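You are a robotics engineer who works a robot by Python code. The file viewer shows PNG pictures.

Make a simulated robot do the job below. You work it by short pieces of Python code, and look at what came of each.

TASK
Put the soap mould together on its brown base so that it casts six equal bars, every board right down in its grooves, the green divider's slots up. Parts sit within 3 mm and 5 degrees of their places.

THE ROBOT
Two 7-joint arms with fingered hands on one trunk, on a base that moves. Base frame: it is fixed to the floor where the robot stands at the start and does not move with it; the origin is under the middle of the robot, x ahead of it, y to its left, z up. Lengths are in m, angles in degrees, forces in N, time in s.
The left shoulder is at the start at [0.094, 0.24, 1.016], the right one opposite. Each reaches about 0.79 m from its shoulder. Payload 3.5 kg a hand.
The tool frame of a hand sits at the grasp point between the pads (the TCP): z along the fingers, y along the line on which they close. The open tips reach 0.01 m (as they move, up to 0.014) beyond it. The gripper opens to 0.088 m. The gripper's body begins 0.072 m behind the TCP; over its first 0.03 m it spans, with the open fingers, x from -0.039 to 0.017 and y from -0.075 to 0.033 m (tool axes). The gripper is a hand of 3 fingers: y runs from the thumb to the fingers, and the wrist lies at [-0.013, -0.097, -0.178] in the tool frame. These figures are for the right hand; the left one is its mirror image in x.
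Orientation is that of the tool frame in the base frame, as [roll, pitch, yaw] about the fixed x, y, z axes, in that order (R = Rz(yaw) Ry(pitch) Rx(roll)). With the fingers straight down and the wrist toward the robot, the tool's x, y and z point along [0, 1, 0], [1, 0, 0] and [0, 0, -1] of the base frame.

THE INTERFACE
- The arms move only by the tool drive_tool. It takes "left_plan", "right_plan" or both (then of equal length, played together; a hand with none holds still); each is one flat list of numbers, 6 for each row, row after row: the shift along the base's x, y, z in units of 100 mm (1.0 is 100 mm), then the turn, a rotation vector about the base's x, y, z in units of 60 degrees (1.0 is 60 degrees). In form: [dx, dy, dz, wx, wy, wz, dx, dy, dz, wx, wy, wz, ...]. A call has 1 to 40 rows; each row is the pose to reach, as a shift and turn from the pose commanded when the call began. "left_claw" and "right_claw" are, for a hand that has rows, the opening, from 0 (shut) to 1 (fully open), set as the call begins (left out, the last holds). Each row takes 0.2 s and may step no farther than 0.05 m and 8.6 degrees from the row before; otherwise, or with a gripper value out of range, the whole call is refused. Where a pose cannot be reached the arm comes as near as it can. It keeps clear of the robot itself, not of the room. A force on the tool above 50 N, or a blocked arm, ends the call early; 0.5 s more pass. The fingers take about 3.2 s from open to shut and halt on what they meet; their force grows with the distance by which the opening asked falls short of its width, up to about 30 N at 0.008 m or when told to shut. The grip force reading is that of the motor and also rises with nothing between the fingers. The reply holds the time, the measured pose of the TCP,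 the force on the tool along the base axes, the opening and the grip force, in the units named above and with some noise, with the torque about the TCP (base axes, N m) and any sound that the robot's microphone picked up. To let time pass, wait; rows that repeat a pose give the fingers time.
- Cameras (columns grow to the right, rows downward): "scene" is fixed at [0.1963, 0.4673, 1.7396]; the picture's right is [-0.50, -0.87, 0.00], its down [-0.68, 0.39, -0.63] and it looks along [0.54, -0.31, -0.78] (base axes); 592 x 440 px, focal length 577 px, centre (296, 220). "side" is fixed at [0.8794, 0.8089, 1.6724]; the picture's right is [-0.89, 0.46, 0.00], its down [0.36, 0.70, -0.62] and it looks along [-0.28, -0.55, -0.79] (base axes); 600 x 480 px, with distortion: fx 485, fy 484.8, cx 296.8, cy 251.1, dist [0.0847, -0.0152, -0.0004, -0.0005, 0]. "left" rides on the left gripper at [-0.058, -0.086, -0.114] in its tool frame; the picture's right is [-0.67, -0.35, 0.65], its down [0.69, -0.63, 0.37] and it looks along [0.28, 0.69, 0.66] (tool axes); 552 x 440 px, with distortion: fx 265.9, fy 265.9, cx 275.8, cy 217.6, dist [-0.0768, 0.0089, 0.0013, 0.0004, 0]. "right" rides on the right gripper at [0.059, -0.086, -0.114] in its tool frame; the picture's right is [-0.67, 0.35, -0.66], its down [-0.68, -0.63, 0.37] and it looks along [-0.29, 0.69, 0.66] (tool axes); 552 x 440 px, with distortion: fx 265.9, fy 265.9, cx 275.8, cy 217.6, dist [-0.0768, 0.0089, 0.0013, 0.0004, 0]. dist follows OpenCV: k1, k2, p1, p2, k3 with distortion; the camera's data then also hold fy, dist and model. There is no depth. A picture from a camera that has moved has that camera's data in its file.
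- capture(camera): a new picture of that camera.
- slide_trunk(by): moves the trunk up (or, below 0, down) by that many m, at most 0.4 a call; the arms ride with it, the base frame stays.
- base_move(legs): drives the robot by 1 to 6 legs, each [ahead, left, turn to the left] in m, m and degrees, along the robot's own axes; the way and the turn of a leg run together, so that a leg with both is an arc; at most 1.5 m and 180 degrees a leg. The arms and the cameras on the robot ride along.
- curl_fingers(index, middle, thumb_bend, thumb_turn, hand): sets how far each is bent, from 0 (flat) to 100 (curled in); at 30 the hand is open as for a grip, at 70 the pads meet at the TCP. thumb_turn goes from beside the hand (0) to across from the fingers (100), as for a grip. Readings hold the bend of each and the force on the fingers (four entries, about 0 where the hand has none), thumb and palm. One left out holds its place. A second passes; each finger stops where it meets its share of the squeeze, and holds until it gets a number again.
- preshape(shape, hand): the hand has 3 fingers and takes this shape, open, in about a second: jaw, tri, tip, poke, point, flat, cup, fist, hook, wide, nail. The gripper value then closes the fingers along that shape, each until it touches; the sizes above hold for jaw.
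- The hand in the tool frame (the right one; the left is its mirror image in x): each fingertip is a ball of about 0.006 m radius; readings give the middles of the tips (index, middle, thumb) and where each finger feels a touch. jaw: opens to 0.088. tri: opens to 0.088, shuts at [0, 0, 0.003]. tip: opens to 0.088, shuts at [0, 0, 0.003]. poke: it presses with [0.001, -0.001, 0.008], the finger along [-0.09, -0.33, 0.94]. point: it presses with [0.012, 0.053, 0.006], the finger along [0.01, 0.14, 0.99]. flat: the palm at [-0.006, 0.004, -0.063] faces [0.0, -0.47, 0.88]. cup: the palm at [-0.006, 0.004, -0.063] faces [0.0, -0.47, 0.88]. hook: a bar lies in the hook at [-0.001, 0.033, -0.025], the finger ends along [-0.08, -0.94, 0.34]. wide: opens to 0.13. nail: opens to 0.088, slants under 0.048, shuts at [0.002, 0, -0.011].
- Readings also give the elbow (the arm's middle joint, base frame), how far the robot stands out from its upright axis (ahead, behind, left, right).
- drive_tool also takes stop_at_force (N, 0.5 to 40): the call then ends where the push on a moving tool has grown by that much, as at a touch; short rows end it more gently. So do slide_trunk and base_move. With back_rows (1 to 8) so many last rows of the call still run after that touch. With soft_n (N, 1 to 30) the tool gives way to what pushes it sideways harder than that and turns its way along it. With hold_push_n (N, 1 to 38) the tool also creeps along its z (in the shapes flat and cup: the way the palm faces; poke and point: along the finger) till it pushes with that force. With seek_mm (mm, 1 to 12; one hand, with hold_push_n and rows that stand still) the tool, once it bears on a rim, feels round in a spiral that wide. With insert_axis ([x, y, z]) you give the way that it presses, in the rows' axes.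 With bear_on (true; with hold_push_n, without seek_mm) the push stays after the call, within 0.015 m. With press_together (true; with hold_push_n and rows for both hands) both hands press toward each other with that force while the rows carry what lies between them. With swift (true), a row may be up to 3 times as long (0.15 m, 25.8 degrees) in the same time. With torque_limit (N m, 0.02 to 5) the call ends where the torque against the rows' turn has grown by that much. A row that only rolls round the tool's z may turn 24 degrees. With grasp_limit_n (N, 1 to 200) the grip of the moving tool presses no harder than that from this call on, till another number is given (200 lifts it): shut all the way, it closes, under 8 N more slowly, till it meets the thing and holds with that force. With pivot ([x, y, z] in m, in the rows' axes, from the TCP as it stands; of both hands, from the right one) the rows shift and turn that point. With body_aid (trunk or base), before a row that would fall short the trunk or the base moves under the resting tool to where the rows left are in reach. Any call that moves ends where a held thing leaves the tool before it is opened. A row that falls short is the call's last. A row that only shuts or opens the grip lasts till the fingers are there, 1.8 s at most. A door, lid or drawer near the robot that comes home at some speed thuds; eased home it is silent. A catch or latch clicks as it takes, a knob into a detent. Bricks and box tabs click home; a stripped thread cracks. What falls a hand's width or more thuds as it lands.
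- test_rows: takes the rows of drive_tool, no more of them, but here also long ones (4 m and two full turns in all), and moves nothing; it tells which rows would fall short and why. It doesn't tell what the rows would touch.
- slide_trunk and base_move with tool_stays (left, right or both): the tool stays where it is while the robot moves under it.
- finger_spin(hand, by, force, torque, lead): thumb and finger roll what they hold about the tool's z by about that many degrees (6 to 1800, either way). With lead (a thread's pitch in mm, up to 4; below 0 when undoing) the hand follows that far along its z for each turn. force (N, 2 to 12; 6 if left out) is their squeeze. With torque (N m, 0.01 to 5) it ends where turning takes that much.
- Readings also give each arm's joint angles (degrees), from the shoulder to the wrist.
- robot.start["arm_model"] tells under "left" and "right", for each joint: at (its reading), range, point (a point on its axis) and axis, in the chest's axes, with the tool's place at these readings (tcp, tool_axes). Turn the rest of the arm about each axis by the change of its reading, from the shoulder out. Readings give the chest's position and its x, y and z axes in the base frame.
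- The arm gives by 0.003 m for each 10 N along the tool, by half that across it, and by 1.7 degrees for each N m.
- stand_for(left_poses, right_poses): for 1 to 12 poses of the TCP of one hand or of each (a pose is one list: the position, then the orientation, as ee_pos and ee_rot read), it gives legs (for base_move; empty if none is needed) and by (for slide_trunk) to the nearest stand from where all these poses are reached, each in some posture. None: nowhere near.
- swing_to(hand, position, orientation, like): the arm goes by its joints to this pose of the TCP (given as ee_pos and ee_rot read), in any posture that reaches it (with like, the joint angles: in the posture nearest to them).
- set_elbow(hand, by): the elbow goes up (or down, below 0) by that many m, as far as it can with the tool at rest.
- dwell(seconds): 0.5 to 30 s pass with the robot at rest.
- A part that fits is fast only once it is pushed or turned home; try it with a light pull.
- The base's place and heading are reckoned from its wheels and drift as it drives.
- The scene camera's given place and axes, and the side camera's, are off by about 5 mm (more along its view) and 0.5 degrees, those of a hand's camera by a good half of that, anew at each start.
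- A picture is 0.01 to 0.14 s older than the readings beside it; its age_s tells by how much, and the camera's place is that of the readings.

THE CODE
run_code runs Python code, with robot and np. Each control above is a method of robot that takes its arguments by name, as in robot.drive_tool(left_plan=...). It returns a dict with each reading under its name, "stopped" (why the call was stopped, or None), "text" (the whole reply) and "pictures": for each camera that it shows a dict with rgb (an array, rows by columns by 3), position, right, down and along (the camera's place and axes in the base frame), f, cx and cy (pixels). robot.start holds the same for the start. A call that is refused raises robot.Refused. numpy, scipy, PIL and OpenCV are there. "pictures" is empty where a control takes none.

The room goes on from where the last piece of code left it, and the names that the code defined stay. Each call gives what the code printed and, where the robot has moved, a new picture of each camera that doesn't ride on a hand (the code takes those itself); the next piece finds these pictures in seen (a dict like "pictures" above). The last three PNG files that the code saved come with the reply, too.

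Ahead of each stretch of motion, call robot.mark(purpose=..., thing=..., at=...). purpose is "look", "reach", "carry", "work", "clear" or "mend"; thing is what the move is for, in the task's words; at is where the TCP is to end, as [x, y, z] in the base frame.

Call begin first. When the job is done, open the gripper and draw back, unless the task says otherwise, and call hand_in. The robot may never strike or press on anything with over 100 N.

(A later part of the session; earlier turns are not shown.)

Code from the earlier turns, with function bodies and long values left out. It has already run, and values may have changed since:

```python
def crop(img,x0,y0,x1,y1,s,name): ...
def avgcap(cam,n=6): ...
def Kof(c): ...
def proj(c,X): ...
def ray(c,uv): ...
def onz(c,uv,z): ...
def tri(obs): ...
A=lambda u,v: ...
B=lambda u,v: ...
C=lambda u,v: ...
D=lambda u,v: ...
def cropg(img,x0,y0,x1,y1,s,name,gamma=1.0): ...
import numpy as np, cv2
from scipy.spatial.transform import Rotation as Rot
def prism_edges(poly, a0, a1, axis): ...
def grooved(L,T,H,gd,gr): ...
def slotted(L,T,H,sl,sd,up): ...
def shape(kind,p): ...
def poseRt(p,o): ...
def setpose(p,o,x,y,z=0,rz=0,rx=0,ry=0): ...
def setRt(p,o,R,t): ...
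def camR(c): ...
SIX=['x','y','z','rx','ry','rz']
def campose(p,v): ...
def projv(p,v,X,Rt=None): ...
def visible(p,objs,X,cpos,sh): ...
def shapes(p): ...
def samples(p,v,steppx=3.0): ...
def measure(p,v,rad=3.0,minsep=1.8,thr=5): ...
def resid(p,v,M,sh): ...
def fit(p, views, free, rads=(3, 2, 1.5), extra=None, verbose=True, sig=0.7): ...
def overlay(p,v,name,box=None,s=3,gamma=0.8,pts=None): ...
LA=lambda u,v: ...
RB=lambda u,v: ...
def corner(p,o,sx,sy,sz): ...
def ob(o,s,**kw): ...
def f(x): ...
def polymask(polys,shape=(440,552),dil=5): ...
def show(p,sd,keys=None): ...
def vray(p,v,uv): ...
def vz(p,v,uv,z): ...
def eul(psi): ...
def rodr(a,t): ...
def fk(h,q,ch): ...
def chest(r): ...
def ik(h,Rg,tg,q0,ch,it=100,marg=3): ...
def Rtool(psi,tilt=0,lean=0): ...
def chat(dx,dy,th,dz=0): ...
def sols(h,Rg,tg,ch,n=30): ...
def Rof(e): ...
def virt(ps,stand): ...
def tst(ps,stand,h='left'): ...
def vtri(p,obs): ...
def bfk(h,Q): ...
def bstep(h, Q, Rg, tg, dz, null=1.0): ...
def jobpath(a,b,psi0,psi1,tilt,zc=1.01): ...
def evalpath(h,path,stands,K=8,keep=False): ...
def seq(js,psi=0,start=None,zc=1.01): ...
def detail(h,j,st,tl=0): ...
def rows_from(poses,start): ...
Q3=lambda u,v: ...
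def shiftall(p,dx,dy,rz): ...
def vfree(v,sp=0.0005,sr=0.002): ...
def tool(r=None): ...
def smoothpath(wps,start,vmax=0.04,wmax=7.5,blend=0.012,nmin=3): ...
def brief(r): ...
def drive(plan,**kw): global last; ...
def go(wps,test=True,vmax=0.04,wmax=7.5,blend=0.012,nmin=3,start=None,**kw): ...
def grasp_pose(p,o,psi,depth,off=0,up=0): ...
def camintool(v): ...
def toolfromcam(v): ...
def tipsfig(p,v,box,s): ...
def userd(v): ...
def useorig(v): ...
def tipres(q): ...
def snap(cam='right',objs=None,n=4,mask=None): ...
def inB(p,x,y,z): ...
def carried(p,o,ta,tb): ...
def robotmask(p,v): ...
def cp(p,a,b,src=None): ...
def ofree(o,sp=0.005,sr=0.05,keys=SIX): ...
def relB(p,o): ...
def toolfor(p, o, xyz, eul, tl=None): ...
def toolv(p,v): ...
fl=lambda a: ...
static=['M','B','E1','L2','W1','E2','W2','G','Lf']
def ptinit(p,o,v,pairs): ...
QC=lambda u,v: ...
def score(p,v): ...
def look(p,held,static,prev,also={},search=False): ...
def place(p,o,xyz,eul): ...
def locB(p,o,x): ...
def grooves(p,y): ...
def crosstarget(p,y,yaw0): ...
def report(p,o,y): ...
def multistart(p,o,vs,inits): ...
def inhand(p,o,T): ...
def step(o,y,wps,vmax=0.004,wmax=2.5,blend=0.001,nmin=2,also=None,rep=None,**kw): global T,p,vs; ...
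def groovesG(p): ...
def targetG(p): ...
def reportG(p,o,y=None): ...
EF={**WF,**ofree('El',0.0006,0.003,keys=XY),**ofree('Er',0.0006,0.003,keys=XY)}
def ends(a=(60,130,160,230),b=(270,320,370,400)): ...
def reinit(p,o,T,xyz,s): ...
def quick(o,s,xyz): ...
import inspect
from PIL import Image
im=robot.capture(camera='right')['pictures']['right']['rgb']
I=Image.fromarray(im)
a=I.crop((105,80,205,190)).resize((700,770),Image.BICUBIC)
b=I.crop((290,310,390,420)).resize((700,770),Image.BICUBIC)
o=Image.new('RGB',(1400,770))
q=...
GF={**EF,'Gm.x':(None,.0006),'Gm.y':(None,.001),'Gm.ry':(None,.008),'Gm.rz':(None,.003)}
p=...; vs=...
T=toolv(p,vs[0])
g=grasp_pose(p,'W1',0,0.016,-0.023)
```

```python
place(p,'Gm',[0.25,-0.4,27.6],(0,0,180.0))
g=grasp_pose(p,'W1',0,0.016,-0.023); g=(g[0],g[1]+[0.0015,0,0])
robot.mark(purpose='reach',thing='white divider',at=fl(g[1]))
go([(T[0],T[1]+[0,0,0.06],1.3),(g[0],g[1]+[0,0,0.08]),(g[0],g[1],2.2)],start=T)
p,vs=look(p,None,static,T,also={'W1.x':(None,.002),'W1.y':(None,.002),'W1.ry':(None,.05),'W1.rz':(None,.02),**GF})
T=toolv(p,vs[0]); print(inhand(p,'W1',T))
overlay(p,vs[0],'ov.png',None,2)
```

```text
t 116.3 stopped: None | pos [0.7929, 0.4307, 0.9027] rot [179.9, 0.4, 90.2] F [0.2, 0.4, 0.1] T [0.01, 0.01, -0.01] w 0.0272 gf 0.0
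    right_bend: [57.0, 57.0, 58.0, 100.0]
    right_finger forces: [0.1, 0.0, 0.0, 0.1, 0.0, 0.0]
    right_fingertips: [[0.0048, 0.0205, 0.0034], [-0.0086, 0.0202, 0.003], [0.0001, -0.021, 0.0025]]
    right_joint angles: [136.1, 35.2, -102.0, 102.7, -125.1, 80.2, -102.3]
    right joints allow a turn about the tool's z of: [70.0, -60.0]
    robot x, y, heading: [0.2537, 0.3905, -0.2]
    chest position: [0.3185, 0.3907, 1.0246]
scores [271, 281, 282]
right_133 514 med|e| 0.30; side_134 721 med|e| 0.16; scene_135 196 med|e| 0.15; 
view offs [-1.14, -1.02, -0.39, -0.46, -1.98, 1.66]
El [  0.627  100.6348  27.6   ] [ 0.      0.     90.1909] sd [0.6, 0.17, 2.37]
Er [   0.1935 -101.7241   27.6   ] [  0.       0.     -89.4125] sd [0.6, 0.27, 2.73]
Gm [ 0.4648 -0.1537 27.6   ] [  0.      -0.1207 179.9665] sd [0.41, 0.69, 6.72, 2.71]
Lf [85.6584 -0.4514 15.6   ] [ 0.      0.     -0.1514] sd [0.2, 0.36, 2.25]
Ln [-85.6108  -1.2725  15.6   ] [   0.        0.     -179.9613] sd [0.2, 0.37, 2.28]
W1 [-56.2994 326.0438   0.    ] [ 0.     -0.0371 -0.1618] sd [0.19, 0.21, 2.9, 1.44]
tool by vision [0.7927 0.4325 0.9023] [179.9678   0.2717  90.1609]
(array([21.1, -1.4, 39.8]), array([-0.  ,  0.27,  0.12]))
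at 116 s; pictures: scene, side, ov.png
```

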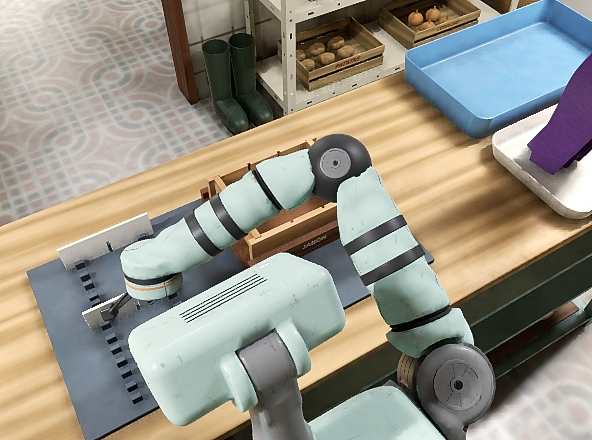

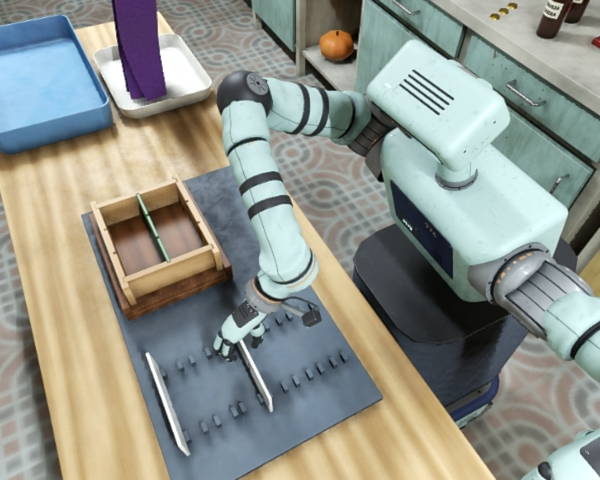

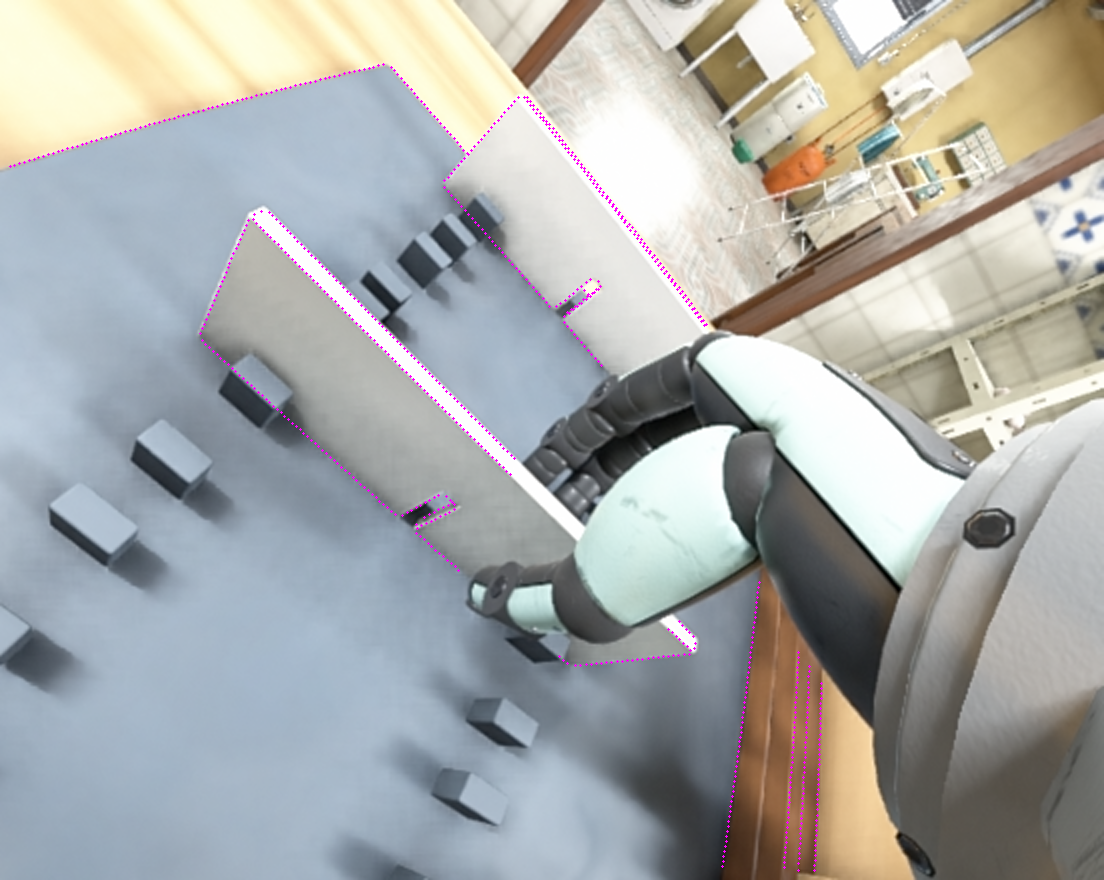

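```python
drive([0]*6,right_claw=0.0,grasp_limit_n=7)
cp(p,'W1','Wr'); static.remove('W1')
p,vs=look(p,'Wr',static,tool(),search=True)
T=toolv(p,vs[0]); print(inhand(p,'Wr',T))
overlay(p,vs[0],'ov.png',None,2)
```

```text
t 118.0 stopped: None | pos [0.7929, 0.4306, 0.9025] rot [179.9, 0.4, 90.2] F [-0.5, -0.7, -0.6] T [-0.04, 0.0, 0.01] w 0.0 gf 7.0
    right_mean force: [-0.17, 0.04, 0.1]
    right_bend: [69.0, 69.0, 70.0, 100.0]
    right_finger forces: [4.5, 3.3, 0.1, 0.0, 7.9, 0.1]
    right_fingertips: [[0.0053, 0.0071, 0.0031], [-0.0083, 0.0065, 0.0039], [0.0006, -0.0063, 0.0038]]
    right_touch: [[0.0062, 0.0028, 0.0025], [-0.0093, 0.0029, 0.0031], [0.0003, -0.0024, 0.0017]]
    right_joint angles: [136.1, 35.2, -102.0, 102.7, -125.1, 80.2, -102.3]
    right joints allow a turn about the tool's z of: [70.0, -60.0]
    robot x, y, heading: [0.2537, 0.3905, -0.2]
    chest position: [0.3185, 0.3907, 1.0246]
search [136, 135, 135, 135, 135, 104, 104, 91]
scores [314, 314, 314]
hand only [-58.1983 325.7874   1.6737] [0.8825 2.5657 0.0732]
right_136 514 med|e| 0.30; side_137 693 med|e| 0.17; scene_138 199 med|e| 0.16; 
view offs [-0.96, 1.42, -2.13, 2.08, -2.64, 5.95]
fixed only [-58.5753 327.3523   4.926 ] [ 0.6841  1.1692 -0.3608]
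Wr [-58.984  325.6724   1.9314] [1.1732 2.2361 0.23  ] sd [0.26, 0.25, 0.22, 3.34, 2.81, 3.02]
tool by vision [0.7902 0.4315 0.9025] [179.8269   0.0267  90.1082]
(array([21.5, -1.8, 38.1]), array([ 2.41,  1.19, -0.3 ]))
at 118 s; pictures: scene, side, ov.png
```

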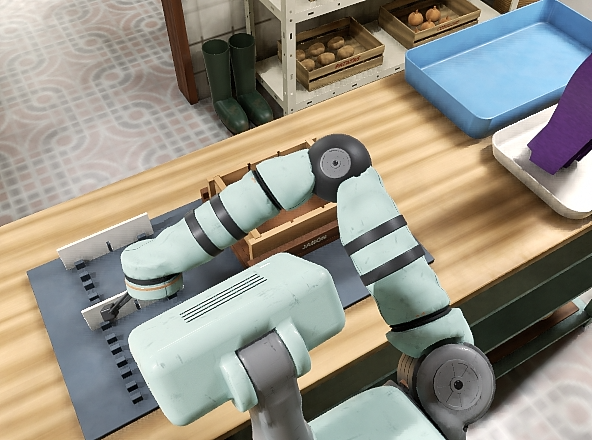

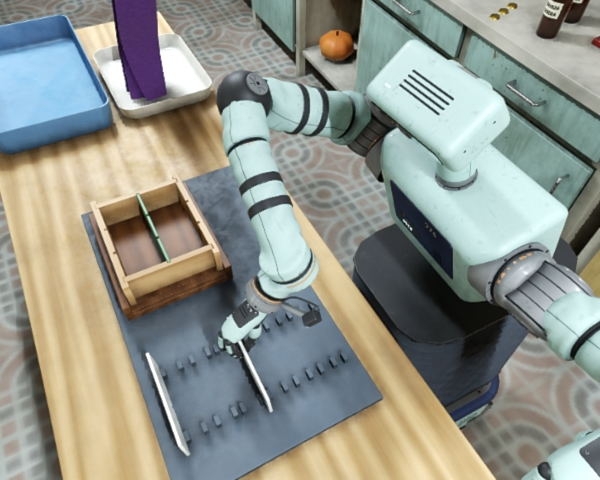

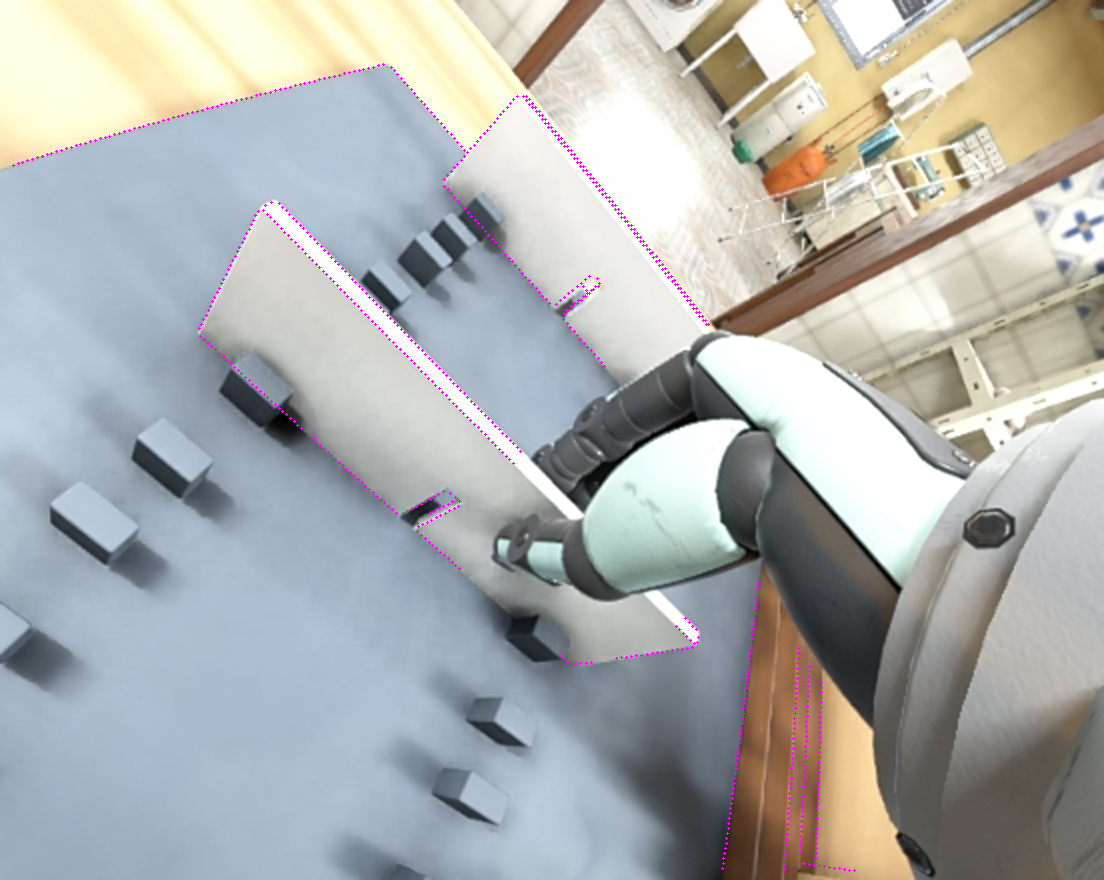

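```python
y=-p['ny']; print(p['ny'])
c,yw=crosstarget(p,y,-90); print(c,yw)
h=toolfor(p,'Wr',c+[0,0,14],(0,0,yw),T); print(h[1],Rot.from_matrix(h[0]).as_euler('xyz',degrees=True))
robot.mark(purpose='carry',thing='white divider',at=fl(h[1]-[0,0,0.07]))
T0=tool()
go([(T0[0],T0[1]+[0,0,0.02],3),(T0[0],T0[1]+[0,0,0.115]),(h[0],np.r_[h[1][:2],1.022]),(h[0],h[1],1.5)],start=T0,right_claw=0.0,grasp_limit_n=20)
p,vs=look(p,'Wr',static,T,also=GF,search=True); report(p,'Wr',y)
T=toolv(p,vs[0]); print(inhand(p,'Wr',T))
overlay(p,vs[0],'ov.png',None,2)
```

```text
0.03261041078081126
[ -0.0082 -33.4706  83.0657] -89.72094831542573
[0.8281 0.0939 0.9981] [177.5841   1.187    0.1564]
t 122.1 stopped: None | pos [0.8273, 0.0937, 0.998] rot [177.4, 1.3, 0.2] F [0.0, 0.1, -1.3] T [0.01, 0.03, 0.02] w 0.0 gf 20.0
    right_bend: [69.0, 70.0, 70.0, 100.0]
    right_finger forces: [12.8, 6.1, 0.0, 0.0, 18.9, 0.0]
    right_fingertips: [[0.0051, 0.0071, 0.0038], [-0.0095, 0.0051, 0.0029], [0.001, -0.0055, 0.0027]]
    right_touch: [[0.0048, 0.0036, 0.0024], [-0.009, 0.001, 0.0034], [0.0004, -0.0019, 0.003]]
    right_joint angles: [146.9, 59.5, -124.8, 88.1, -124.0, 127.5, -96.6]
    right joints allow a turn about the tool's z of: [70.0, -100.0]
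    robot x, y, heading: [0.2537, 0.3905, -0.2]
    chest position: [0.3191, 0.3894, 1.0242]
search [151, 151, 151, 132, 129, 127, 127, 126]
scores [553, 569, 568]
hand only [ -0.9709 -36.8909  97.6256] [ -3.0942   1.1712 -96.001 ]
right_139 857 med|e| 0.17; side_140 670 med|e| 0.18; scene_141 722 med|e| 0.11; 
view offs [0.08, -2.62, -1.0, -2.47, 5.53, -2.2]
fixed only [ -0.547  -36.3171  96.3   ] [ -2.6562   2.0402 -95.4289]
Wr [ -0.823  -36.0603  97.9962] [ -3.0428   1.3281 -95.8524] sd [0.15, 0.22, 0.2, 3.32, 3.02, 2.89]
El [  0.6265 100.7847  27.6   ] [ 0.      0.     90.2072] sd [0.6, 0.13, 2.1]
Er [   0.2587 -101.6325   27.6   ] [  0.       0.     -89.4872] sd [0.54, 0.23, 2.76]
Gm [ 0.3511 -0.0439 27.6   ] [   0.       -0.2631 -179.9725] sd [0.1, 0.22, 1.74, 1.36]
Lf [85.9651 -0.1477 15.6   ] [0.     0.     0.0623] sd [0.09, 0.22, 1.64]
Ln [-85.8576  -0.4943  15.6   ] [   0.        0.     -179.9948] sd [0.12, 0.21, 1.65]
tool by vision [0.8285 0.0928 1.0002] [177.3092   1.6306   0.0603]
far end - groove [ -2.7  -11.71  10.49]  near end - groove [ 0.91  5.45 19.37] grooves [ 84.94 -32.76  83.07] [-84.79 -33.1   83.07]
(array([20.6, -0.5, 39.2]), array([ 4.25, -1.48,  5.61]))
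at 122 s; pictures: scene, side, ov.png
```

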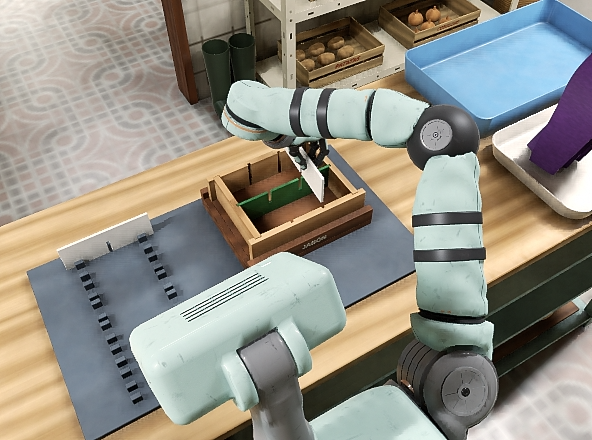

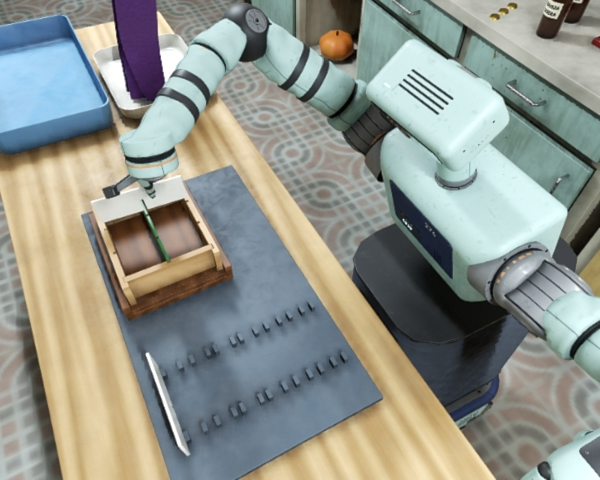

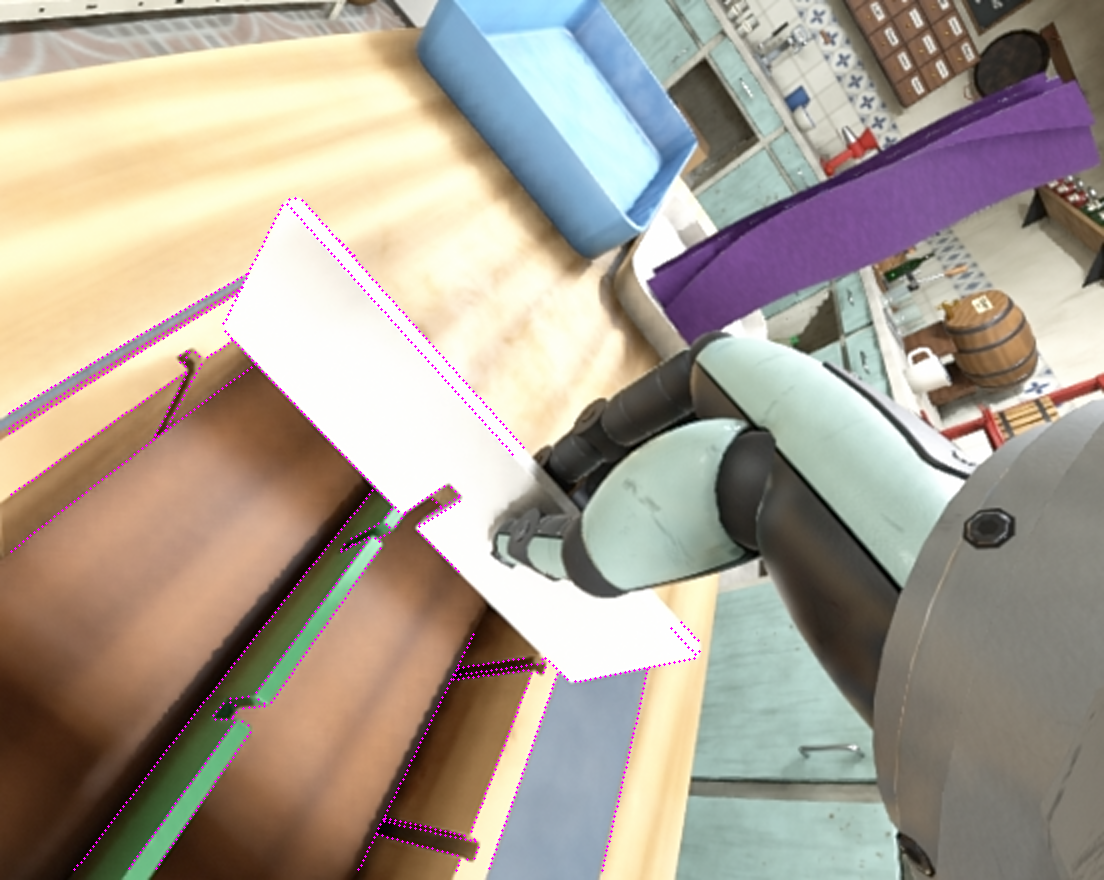

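```python
c,yw=crosstarget(p,y,-90); print(c,yw)
step('Wr',y,[(c+[0.2,0,7],(0,0,yw)),(c+[0.2,0,2.0],(0,0,yw))],also=GF,vmax=0.003,wmax=2.0,stop_at_force=4)
overlay(p,vs[0],'ov.png',(60,60,400,400),3)
```

```text
[  0.073  -32.932   83.0657] -89.88342082919564
aim [0.8275 0.0948 0.9861] [175.6866  -1.2658   5.9888]
t 123.8 stopped: None | pos [0.827, 0.0965, 0.9835] rot [176.0, -1.4, 5.9] F [0.2, -0.6, -0.3] T [0.0, -0.01, -0.01] w 0.0 gf 19.9
    right_bend: [69.0, 70.0, 70.0, 100.0]
    right_finger forces: [13.0, 6.9, 0.0, 0.0, 19.9, 0.1]
    right_fingertips: [[0.0051, 0.0071, 0.0038], [-0.0095, 0.0051, 0.0029], [0.0009, -0.0051, 0.0033]]
    right_touch: [[0.0046, 0.0041, 0.0034], [-0.0091, 0.0031, 0.0031], [-0.0005, -0.0017, 0.0033]]
    right_joint angles: [145.9, 62.1, -122.9, 95.1, -126.8, 122.6, -91.5]
    right joints allow a turn about the tool's z of: [250.0, -100.0]
    robot x, y, heading: [0.2537, 0.3905, -0.2]
    chest position: [0.3189, 0.3894, 1.0243]
scores [561, 561, 561]
hand only [  0.7506 -31.8808  82.6364] [ -0.2029  -0.2514 -89.4682]
right_142 795 med|e| 0.13; side_143 654 med|e| 0.19; scene_144 692 med|e| 0.12; 
view offs [-1.13, -1.64, 0.07, -2.12, 4.15, -3.04]
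fixed only [  1.06   -31.9594  81.1137] [  0.2646   0.6064 -88.7793]
Wr [  0.8803 -31.5506  82.5783] [ -0.0991   0.042  -89.2834] sd [0.15, 0.2, 0.21, 3.66, 3.22, 3.01]
El [  0.6266 100.7628  27.6   ] [ 0.      0.     90.2173] sd [0.6, 0.13, 2.1]
Er [   0.3396 -101.852    27.6   ] [  0.       0.     -89.6969] sd [0.54, 0.22, 2.48]
Gm [ 0.4821  0.0446 27.6   ] [   0.       -0.2819 -179.8973] sd [0.09, 0.22, 1.53, 1.34]
Lf [85.9811  0.3141 15.6   ] [0.     0.     0.0572] sd [0.1, 0.2, 1.59]
Ln [-85.7921  -0.3136  15.6   ] [   0.        0.     -179.9483] sd [0.12, 0.19, 1.62]
tool by vision [0.8282 0.0959 0.9838] [175.9692  -1.0912   5.8277]
far end - groove [-0.48  1.79 -0.63]  near end - groove [ 1.99  0.33 -0.34] grooves [ 84.95 -32.3   83.07] [-84.7  -32.92  83.07]
in hand (array([20.6, -0.7, 39.2]), array([ 4.03, -1.36,  4.86]))
at 124 s; pictures: scene, side, ov.png
```

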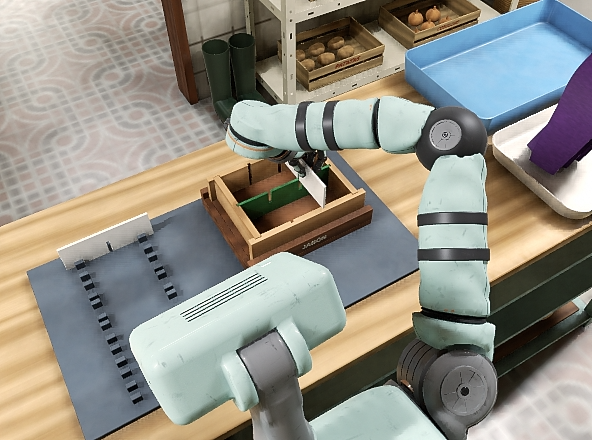

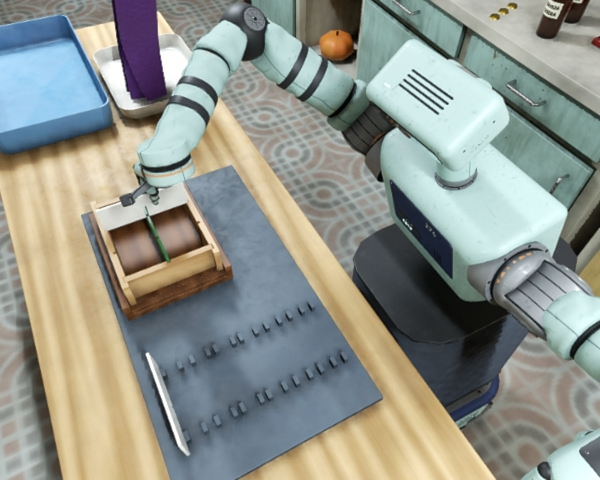

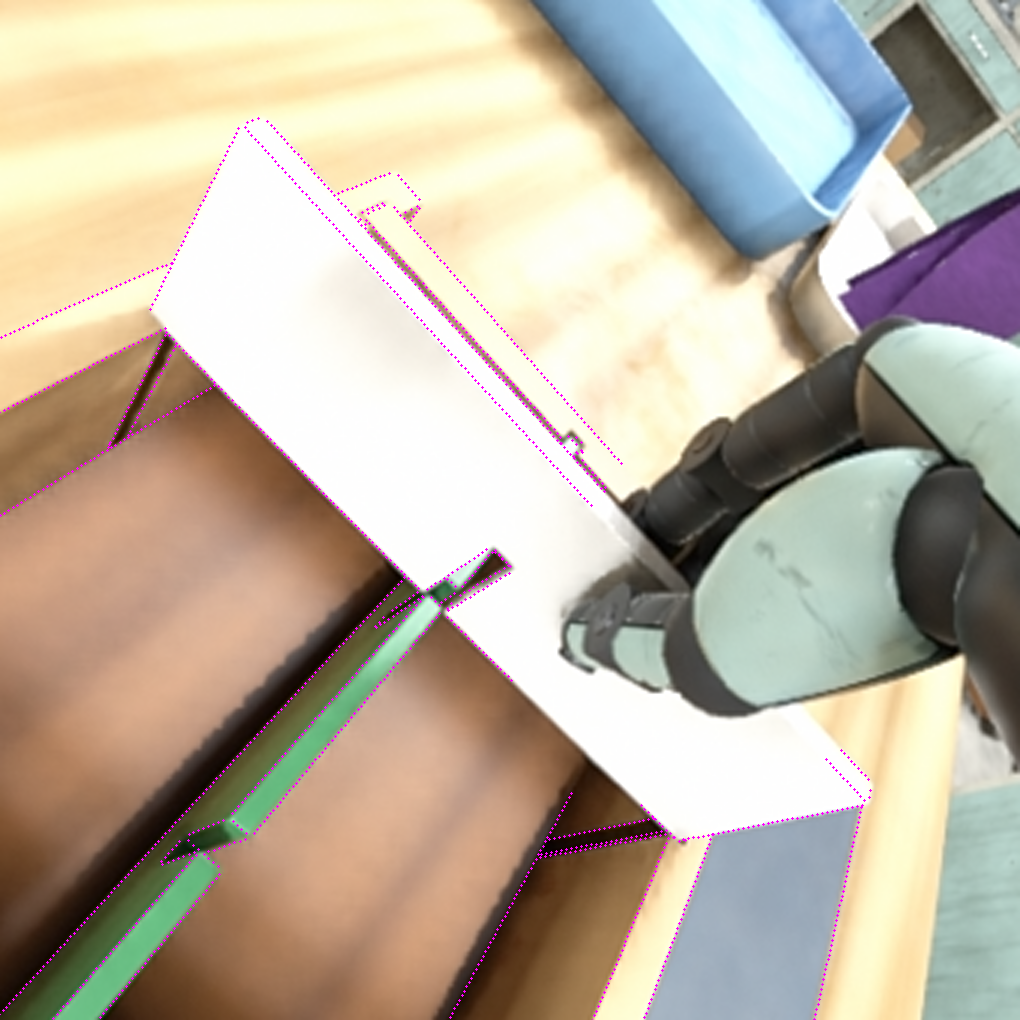

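```python
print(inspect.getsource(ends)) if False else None
def zoom(v,pts,r=22,s=14,name='ends.png'):
    I=Image.fromarray(v['pic']['rgb']); o=Image.new('RGB',(2*r*s*len(pts),2*r*s))
    for i,(u,w) in enumerate(pts):
        o.paste(I.crop((int(u-r),int(w-r),int(u+r),int(w+r))).resize((2*r*s,2*r*s),Image.BICUBIC),(2*r*s*i,0))
    o.save(name)
zoom(vs[0],[(113,170),(284,336)])
```

```text
at 124 s; pictures: ends.png
```

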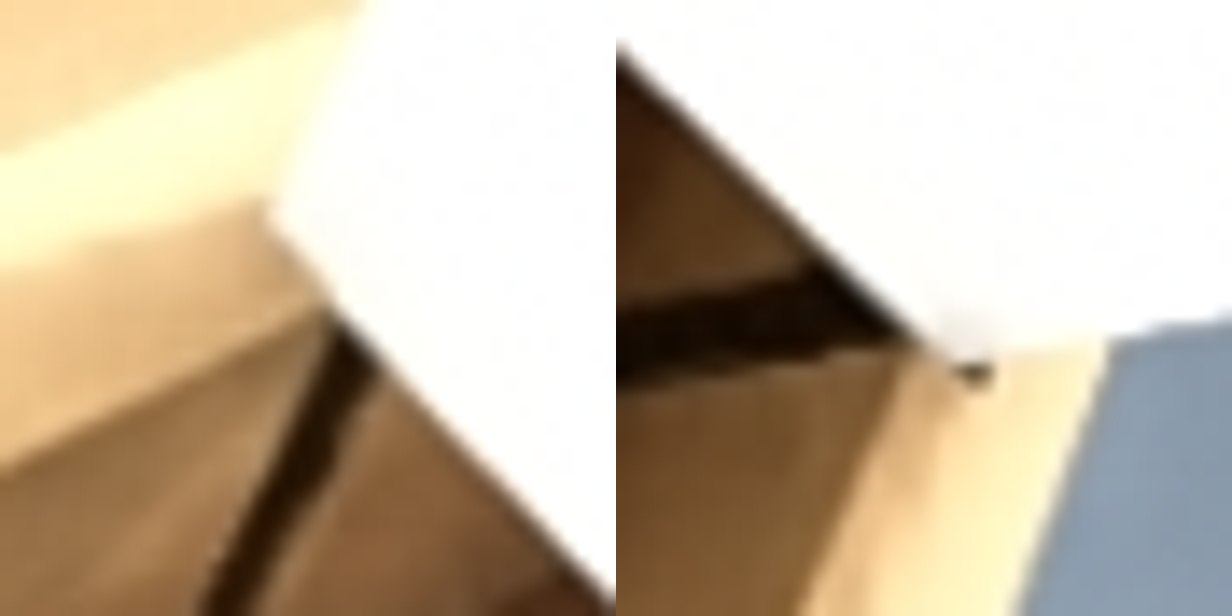

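```python
c,yw=crosstarget(p,y,-90); print(c,yw)
step('Wr',y,[(c+[0.3,-0.3,-0.6],(0,0,yw)),(c+[0.3,-0.5,-3.5],(0,0,yw))],also=GF,vmax=0.001,wmax=0.5,stop_at_force=4)
zoom(vs[0],[(113,170),(284,336)])
```

```text
[  0.1255 -32.6102  83.0657] -89.78869913936273
aim [0.8277 0.0946 0.9807] [175.9189  -1.1864   5.3234]
t 125.4 stopped: None | pos [0.8274, 0.0942, 0.9805] rot [175.7, -1.6, 5.8] F [-0.1, 0.0, -0.1] T [0.01, 0.01, -0.02] w 0.0 gf 20.0
    right_bend: [69.0, 70.0, 70.0, 100.0]
    right_finger forces: [13.2, 6.7, 0.0, 0.1, 20.0, 0.0]
    right_fingertips: [[0.0051, 0.0071, 0.0038], [-0.0095, 0.0051, 0.0029], [0.0009, -0.0051, 0.0033]]
    right_touch: [[0.0052, 0.0039, 0.0035], [-0.0092, 0.0025, 0.003], [0.0001, -0.0015, 0.0033]]
    right_joint angles: [145.6, 62.3, -122.9, 95.7, -127.2, 122.2, -90.7]
    right joints allow a turn about the tool's z of: [250.0, -100.0]
    robot x, y, heading: [0.2537, 0.3905, -0.2]
    chest position: [0.3189, 0.3896, 1.0243]
scores [614, 615, 615]
hand only [  0.1311 -33.0183  79.0055] [ -1.4514   0.7082 -90.0835]
right_145 840 med|e| 0.12; side_146 659 med|e| 0.19; scene_147 689 med|e| 0.12; 
view offs [-1.04, -0.54, -0.4, -0.61, 3.26, -3.32]
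fixed only [  0.1985 -33.1579  77.9135] [ -0.8074   1.3349 -89.3785]
Wr [ -0.0314 -32.8534  79.1162] [ -1.2247   0.6569 -89.8496] sd [0.15, 0.2, 0.2, 3.53, 2.98, 3.04]
El [  0.5531 100.7654  27.6   ] [ 0.      0.     90.2218] sd [0.58, 0.13, 2.09]
Er [   0.4228 -101.803    27.6   ] [  0.       0.     -89.7674] sd [0.55, 0.21, 2.34]
Gm [ 0.485   0.1651 27.6   ] [   0.        0.0712 -179.8812] sd [0.09, 0.21, 1.53, 1.35]
Lf [86.0137  0.4146 15.6   ] [0.     0.     0.0651] sd [0.1, 0.19, 1.56]
Ln [-85.7918  -0.2701  15.6   ] [   0.        0.     -179.9372] sd [0.12, 0.19, 1.63]
tool by vision [0.8281 0.0944 0.9806] [175.6489  -1.3364   5.8159]
far end - groove [-1.44 -0.42 -5.74]  near end - groove [ 1.08 -0.21 -2.16] grooves [ 84.99 -32.2   83.07] [-84.69 -32.88  83.07]
in hand (array([19.7, -1.2, 39.6]), array([ 5.  , -2.73,  5.36]))
at 125 s; pictures: scene, side, ends.png
```

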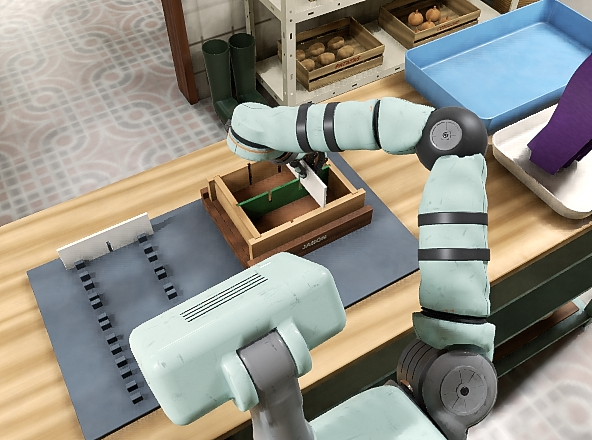

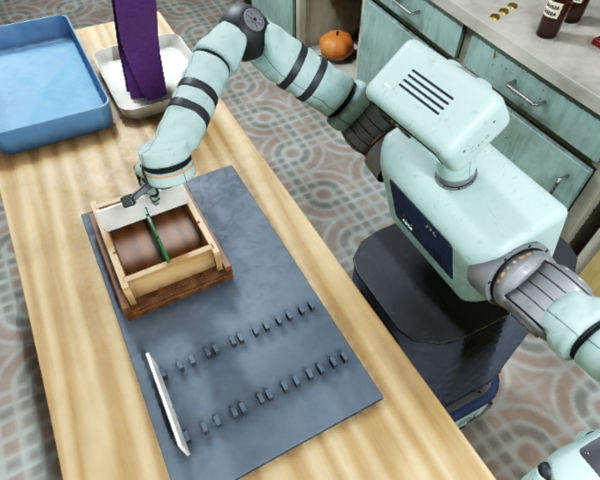

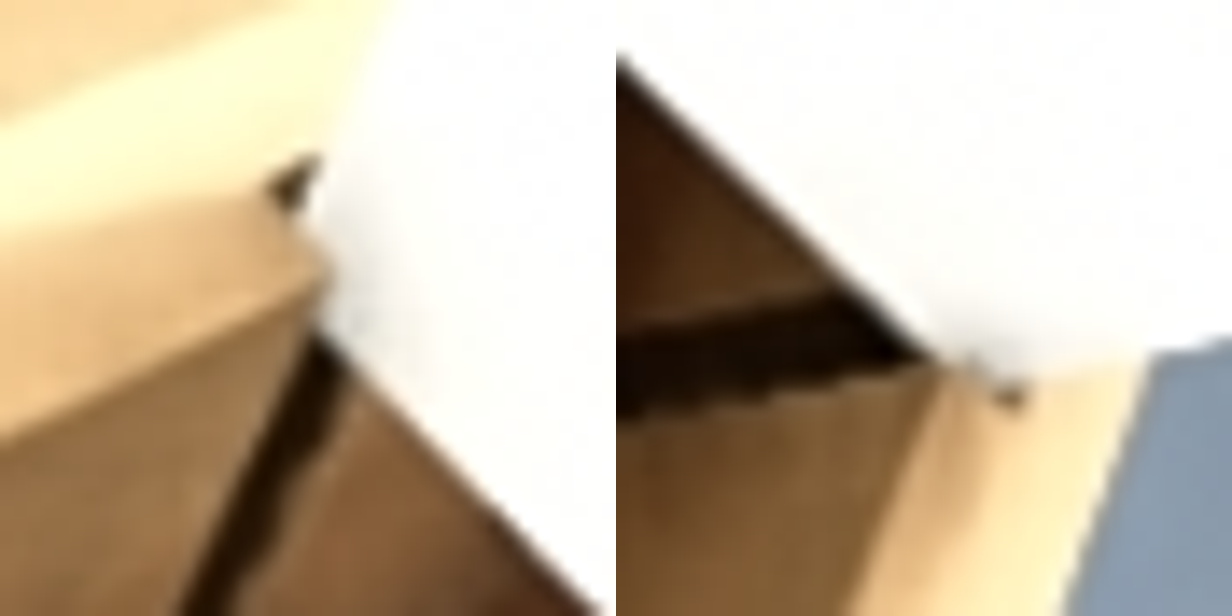

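```python
c,yw=crosstarget(p,y,-90); print(c,yw)
step('Wr',y,[(c+[0.4,-0.2,-8],(-0.3,0.3,yw))],also=GF,vmax=0.0015,wmax=0.5,stop_at_force=4)
zoom(vs[0],[(113,170),(284,336)])
```

```text
[  0.1474 -32.5382  83.0657] -89.76957998790658
aim [0.828  0.0948 0.9762] [175.2054  -2.2229   5.902 ]
t 126.6 stopped: None | pos [0.8263, 0.0948, 0.9764] rot [175.5, -2.7, 5.7] F [0.7, 0.2, -0.1] T [0.01, 0.0, -0.01] w 0.0 gf 19.6
    right_bend: [69.0, 70.0, 70.0, 100.0]
    right_finger forces: [13.0, 6.8, 0.1, 0.1, 20.3, 0.0]
    right_fingertips: [[0.0051, 0.0071, 0.0038], [-0.0095, 0.0051, 0.0029], [0.0001, -0.0053, 0.0017]]
    right_touch: [[0.0055, 0.0036, 0.0028], [-0.0089, 0.0034, 0.0034], [0.0, -0.0024, 0.0035]]
    right_joint angles: [145.1, 62.7, -122.6, 97.1, -127.9, 121.7, -88.6]
    right joints allow a turn about the tool's z of: [250.0, -100.0]
    robot x, y, heading: [0.2537, 0.3905, -0.2]
    chest position: [0.3188, 0.3895, 1.0243]
scores [623, 623, 623]
hand only [ -0.0943 -32.5118  75.3985] [  0.6802   0.3613 -89.6685]
right_148 848 med|e| 0.13; side_149 652 med|e| 0.19; scene_150 674 med|e| 0.12; 
view offs [-1.38, -0.78, -0.28, -1.15, 4.19, -4.04]
fixed only [ -0.1811 -32.8134  74.2525] [  0.6495   1.0192 -89.3434]
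Wr [ -0.0529 -32.4912  75.3637] [  0.4705   0.4673 -89.7192] sd [0.14, 0.2, 0.19, 3.41, 2.79, 2.89]
El [  0.5531 100.7662  27.6   ] [ 0.      0.     90.2215] sd [0.6, 0.13, 2.1]
Er [   0.4796 -101.7513   27.6   ] [  0.       0.     -89.7935] sd [0.55, 0.2, 2.33]
Gm [ 0.4984  0.125  27.6   ] [   0.       -0.2219 -179.9042] sd [0.09, 0.22, 1.42, 1.27]
Lf [86.0054  0.4736 15.6   ] [0.     0.     0.0069] sd [0.1, 0.19, 1.47]
Ln [-85.8849  -0.1974  15.6   ] [   0.        0.     -179.9391] sd [0.12, 0.18, 1.65]
tool by vision [0.8272 0.0949 0.9764] [175.4452  -2.3645   5.6966]
far end - groove [-1.4   0.05 -7.02]  near end - groove [ 1.14 -0.09 -8.39] grooves [ 84.95 -32.14  83.07] [-84.79 -32.81  83.07]
in hand (array([19.9, -1.1, 39.5]), array([ 4.89, -2.08,  5.14]))
at 127 s; pictures: scene, side, ends.png
```

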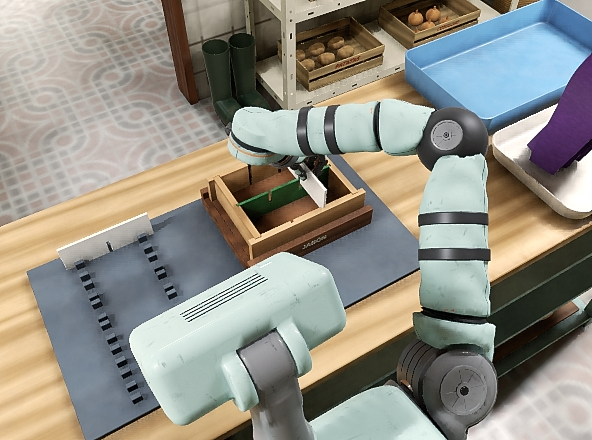

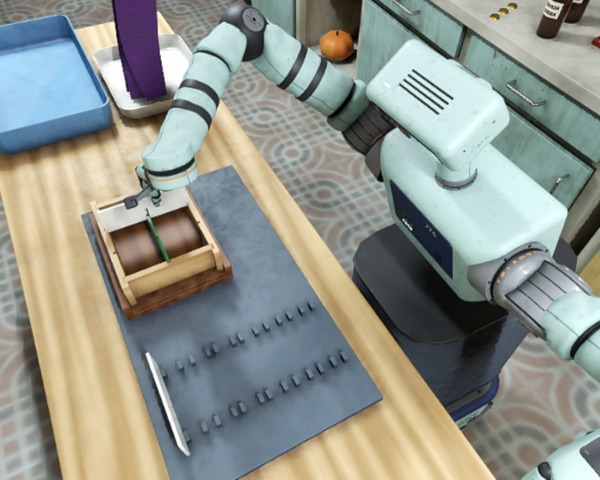

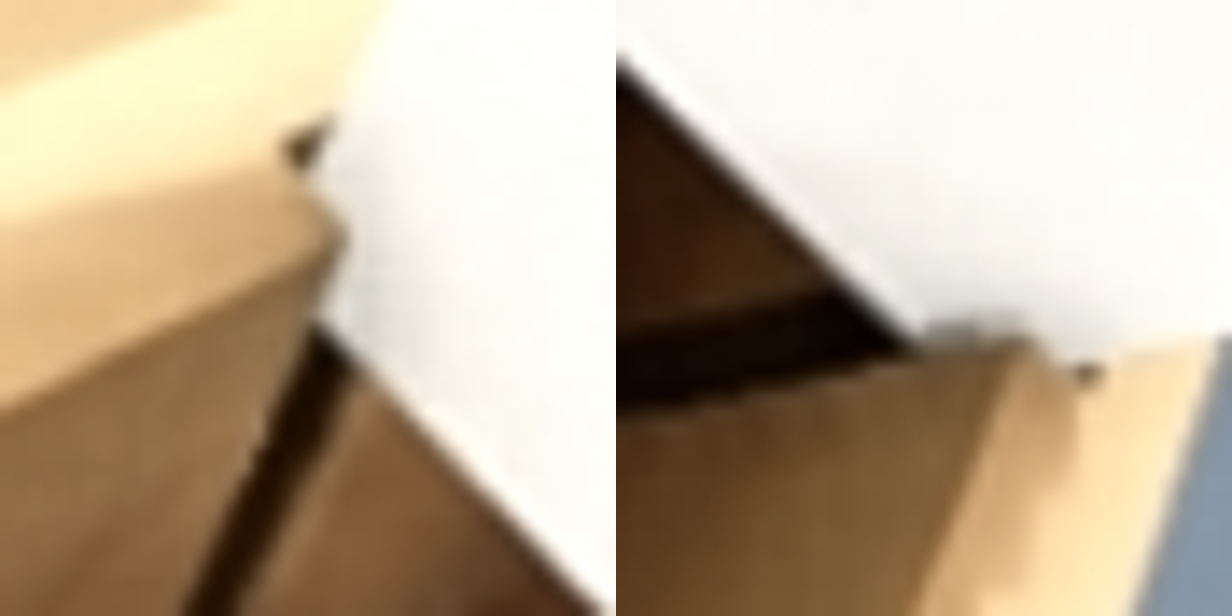

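```python
c,yw=crosstarget(p,y,-90)
step('Wr',y,[([0.45,-32.55,59],(0,0.2,yw)),([0.45,-32.55,50],(0,0.2,yw),2)],also=GF,vmax=0.005,wmax=0.5,stop_at_force=3)
overlay(p,vs[0],'ov.png',(60,60,400,400),3)
```

```text
aim [0.828  0.0951 0.9512] [175.2216  -1.8716   5.6529]
t 128.9 stopped: None | pos [0.8262, 0.095, 0.9514] rot [175.0, -2.3, 5.8] F [0.3, 0.7, -0.8] T [0.04, 0.05, -0.01] w 0.0 gf 19.9
    right_bend: [69.0, 70.0, 70.0, 100.0]
    right_finger forces: [13.2, 6.5, 0.0, 0.0, 20.2, 0.1]
    right_fingertips: [[0.0051, 0.0071, 0.0038], [-0.0095, 0.0051, 0.0029], [0.0001, -0.0053, 0.0017]]
    right_touch: [[0.006, 0.0033, 0.0024], [-0.0088, 0.0027, 0.0035], [0.0002, -0.0017, 0.0031]]
    right_joint angles: [142.0, 62.3, -122.1, 98.3, -128.5, 119.9, -85.1]
    right joints allow a turn about the tool's z of: [250.0, -100.0]
    robot x, y, heading: [0.2537, 0.3905, -0.2]
    chest position: [0.3189, 0.3896, 1.0243]
scores [634, 633, 633]
hand only [  0.0881 -32.9541  50.4804] [  0.8586  -0.7768 -89.5909]
right_151 885 med|e| 0.16; side_152 643 med|e| 0.18; scene_153 632 med|e| 0.13; 
view offs [-1.56, -1.42, -0.05, -3.81, 4.75, -1.63]
fixed only [ -0.3228 -32.8219  50.3456] [  0.9726  -0.0527 -89.1361]
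Wr [  0.0165 -33.0977  50.4465] [  0.9625  -0.6871 -89.4483] sd [0.18, 0.22, 0.25, 5.87, 3.51, 5.44]
El [  0.5279 100.7747  27.6   ] [ 0.      0.     90.2143] sd [0.55, 0.14, 2.13]
Er [   0.7155 -101.6843   27.6   ] [  0.       0.     -89.7748] sd [0.51, 0.21, 2.35]
Gm [ 0.4523 -0.2432 27.6   ] [   0.        0.0618 -179.9632] sd [0.1, 0.2, 1.31, 1.22]
Lf [85.9429  0.6836 15.6   ] [0.     0.     0.0037] sd [0.12, 0.19, 1.32]
Ln [-85.9688  -0.5663  15.6   ] [  0.       0.     179.9995] sd [0.12, 0.18, 1.69]
tool by vision [0.8273 0.0949 0.9513] [174.9932  -2.004    5.5933]
far end - groove [ -1.28  -0.35 -31.22]  near end - groove [  1.34  -0.74 -34.02] grooves [ 84.88 -31.93  83.07] [-84.91 -33.18  83.07]
in hand (array([20. , -0.8, 39.3]), array([ 4.19, -1.28,  4.76]))
at 129 s; pictures: scene, side, ov.png
```

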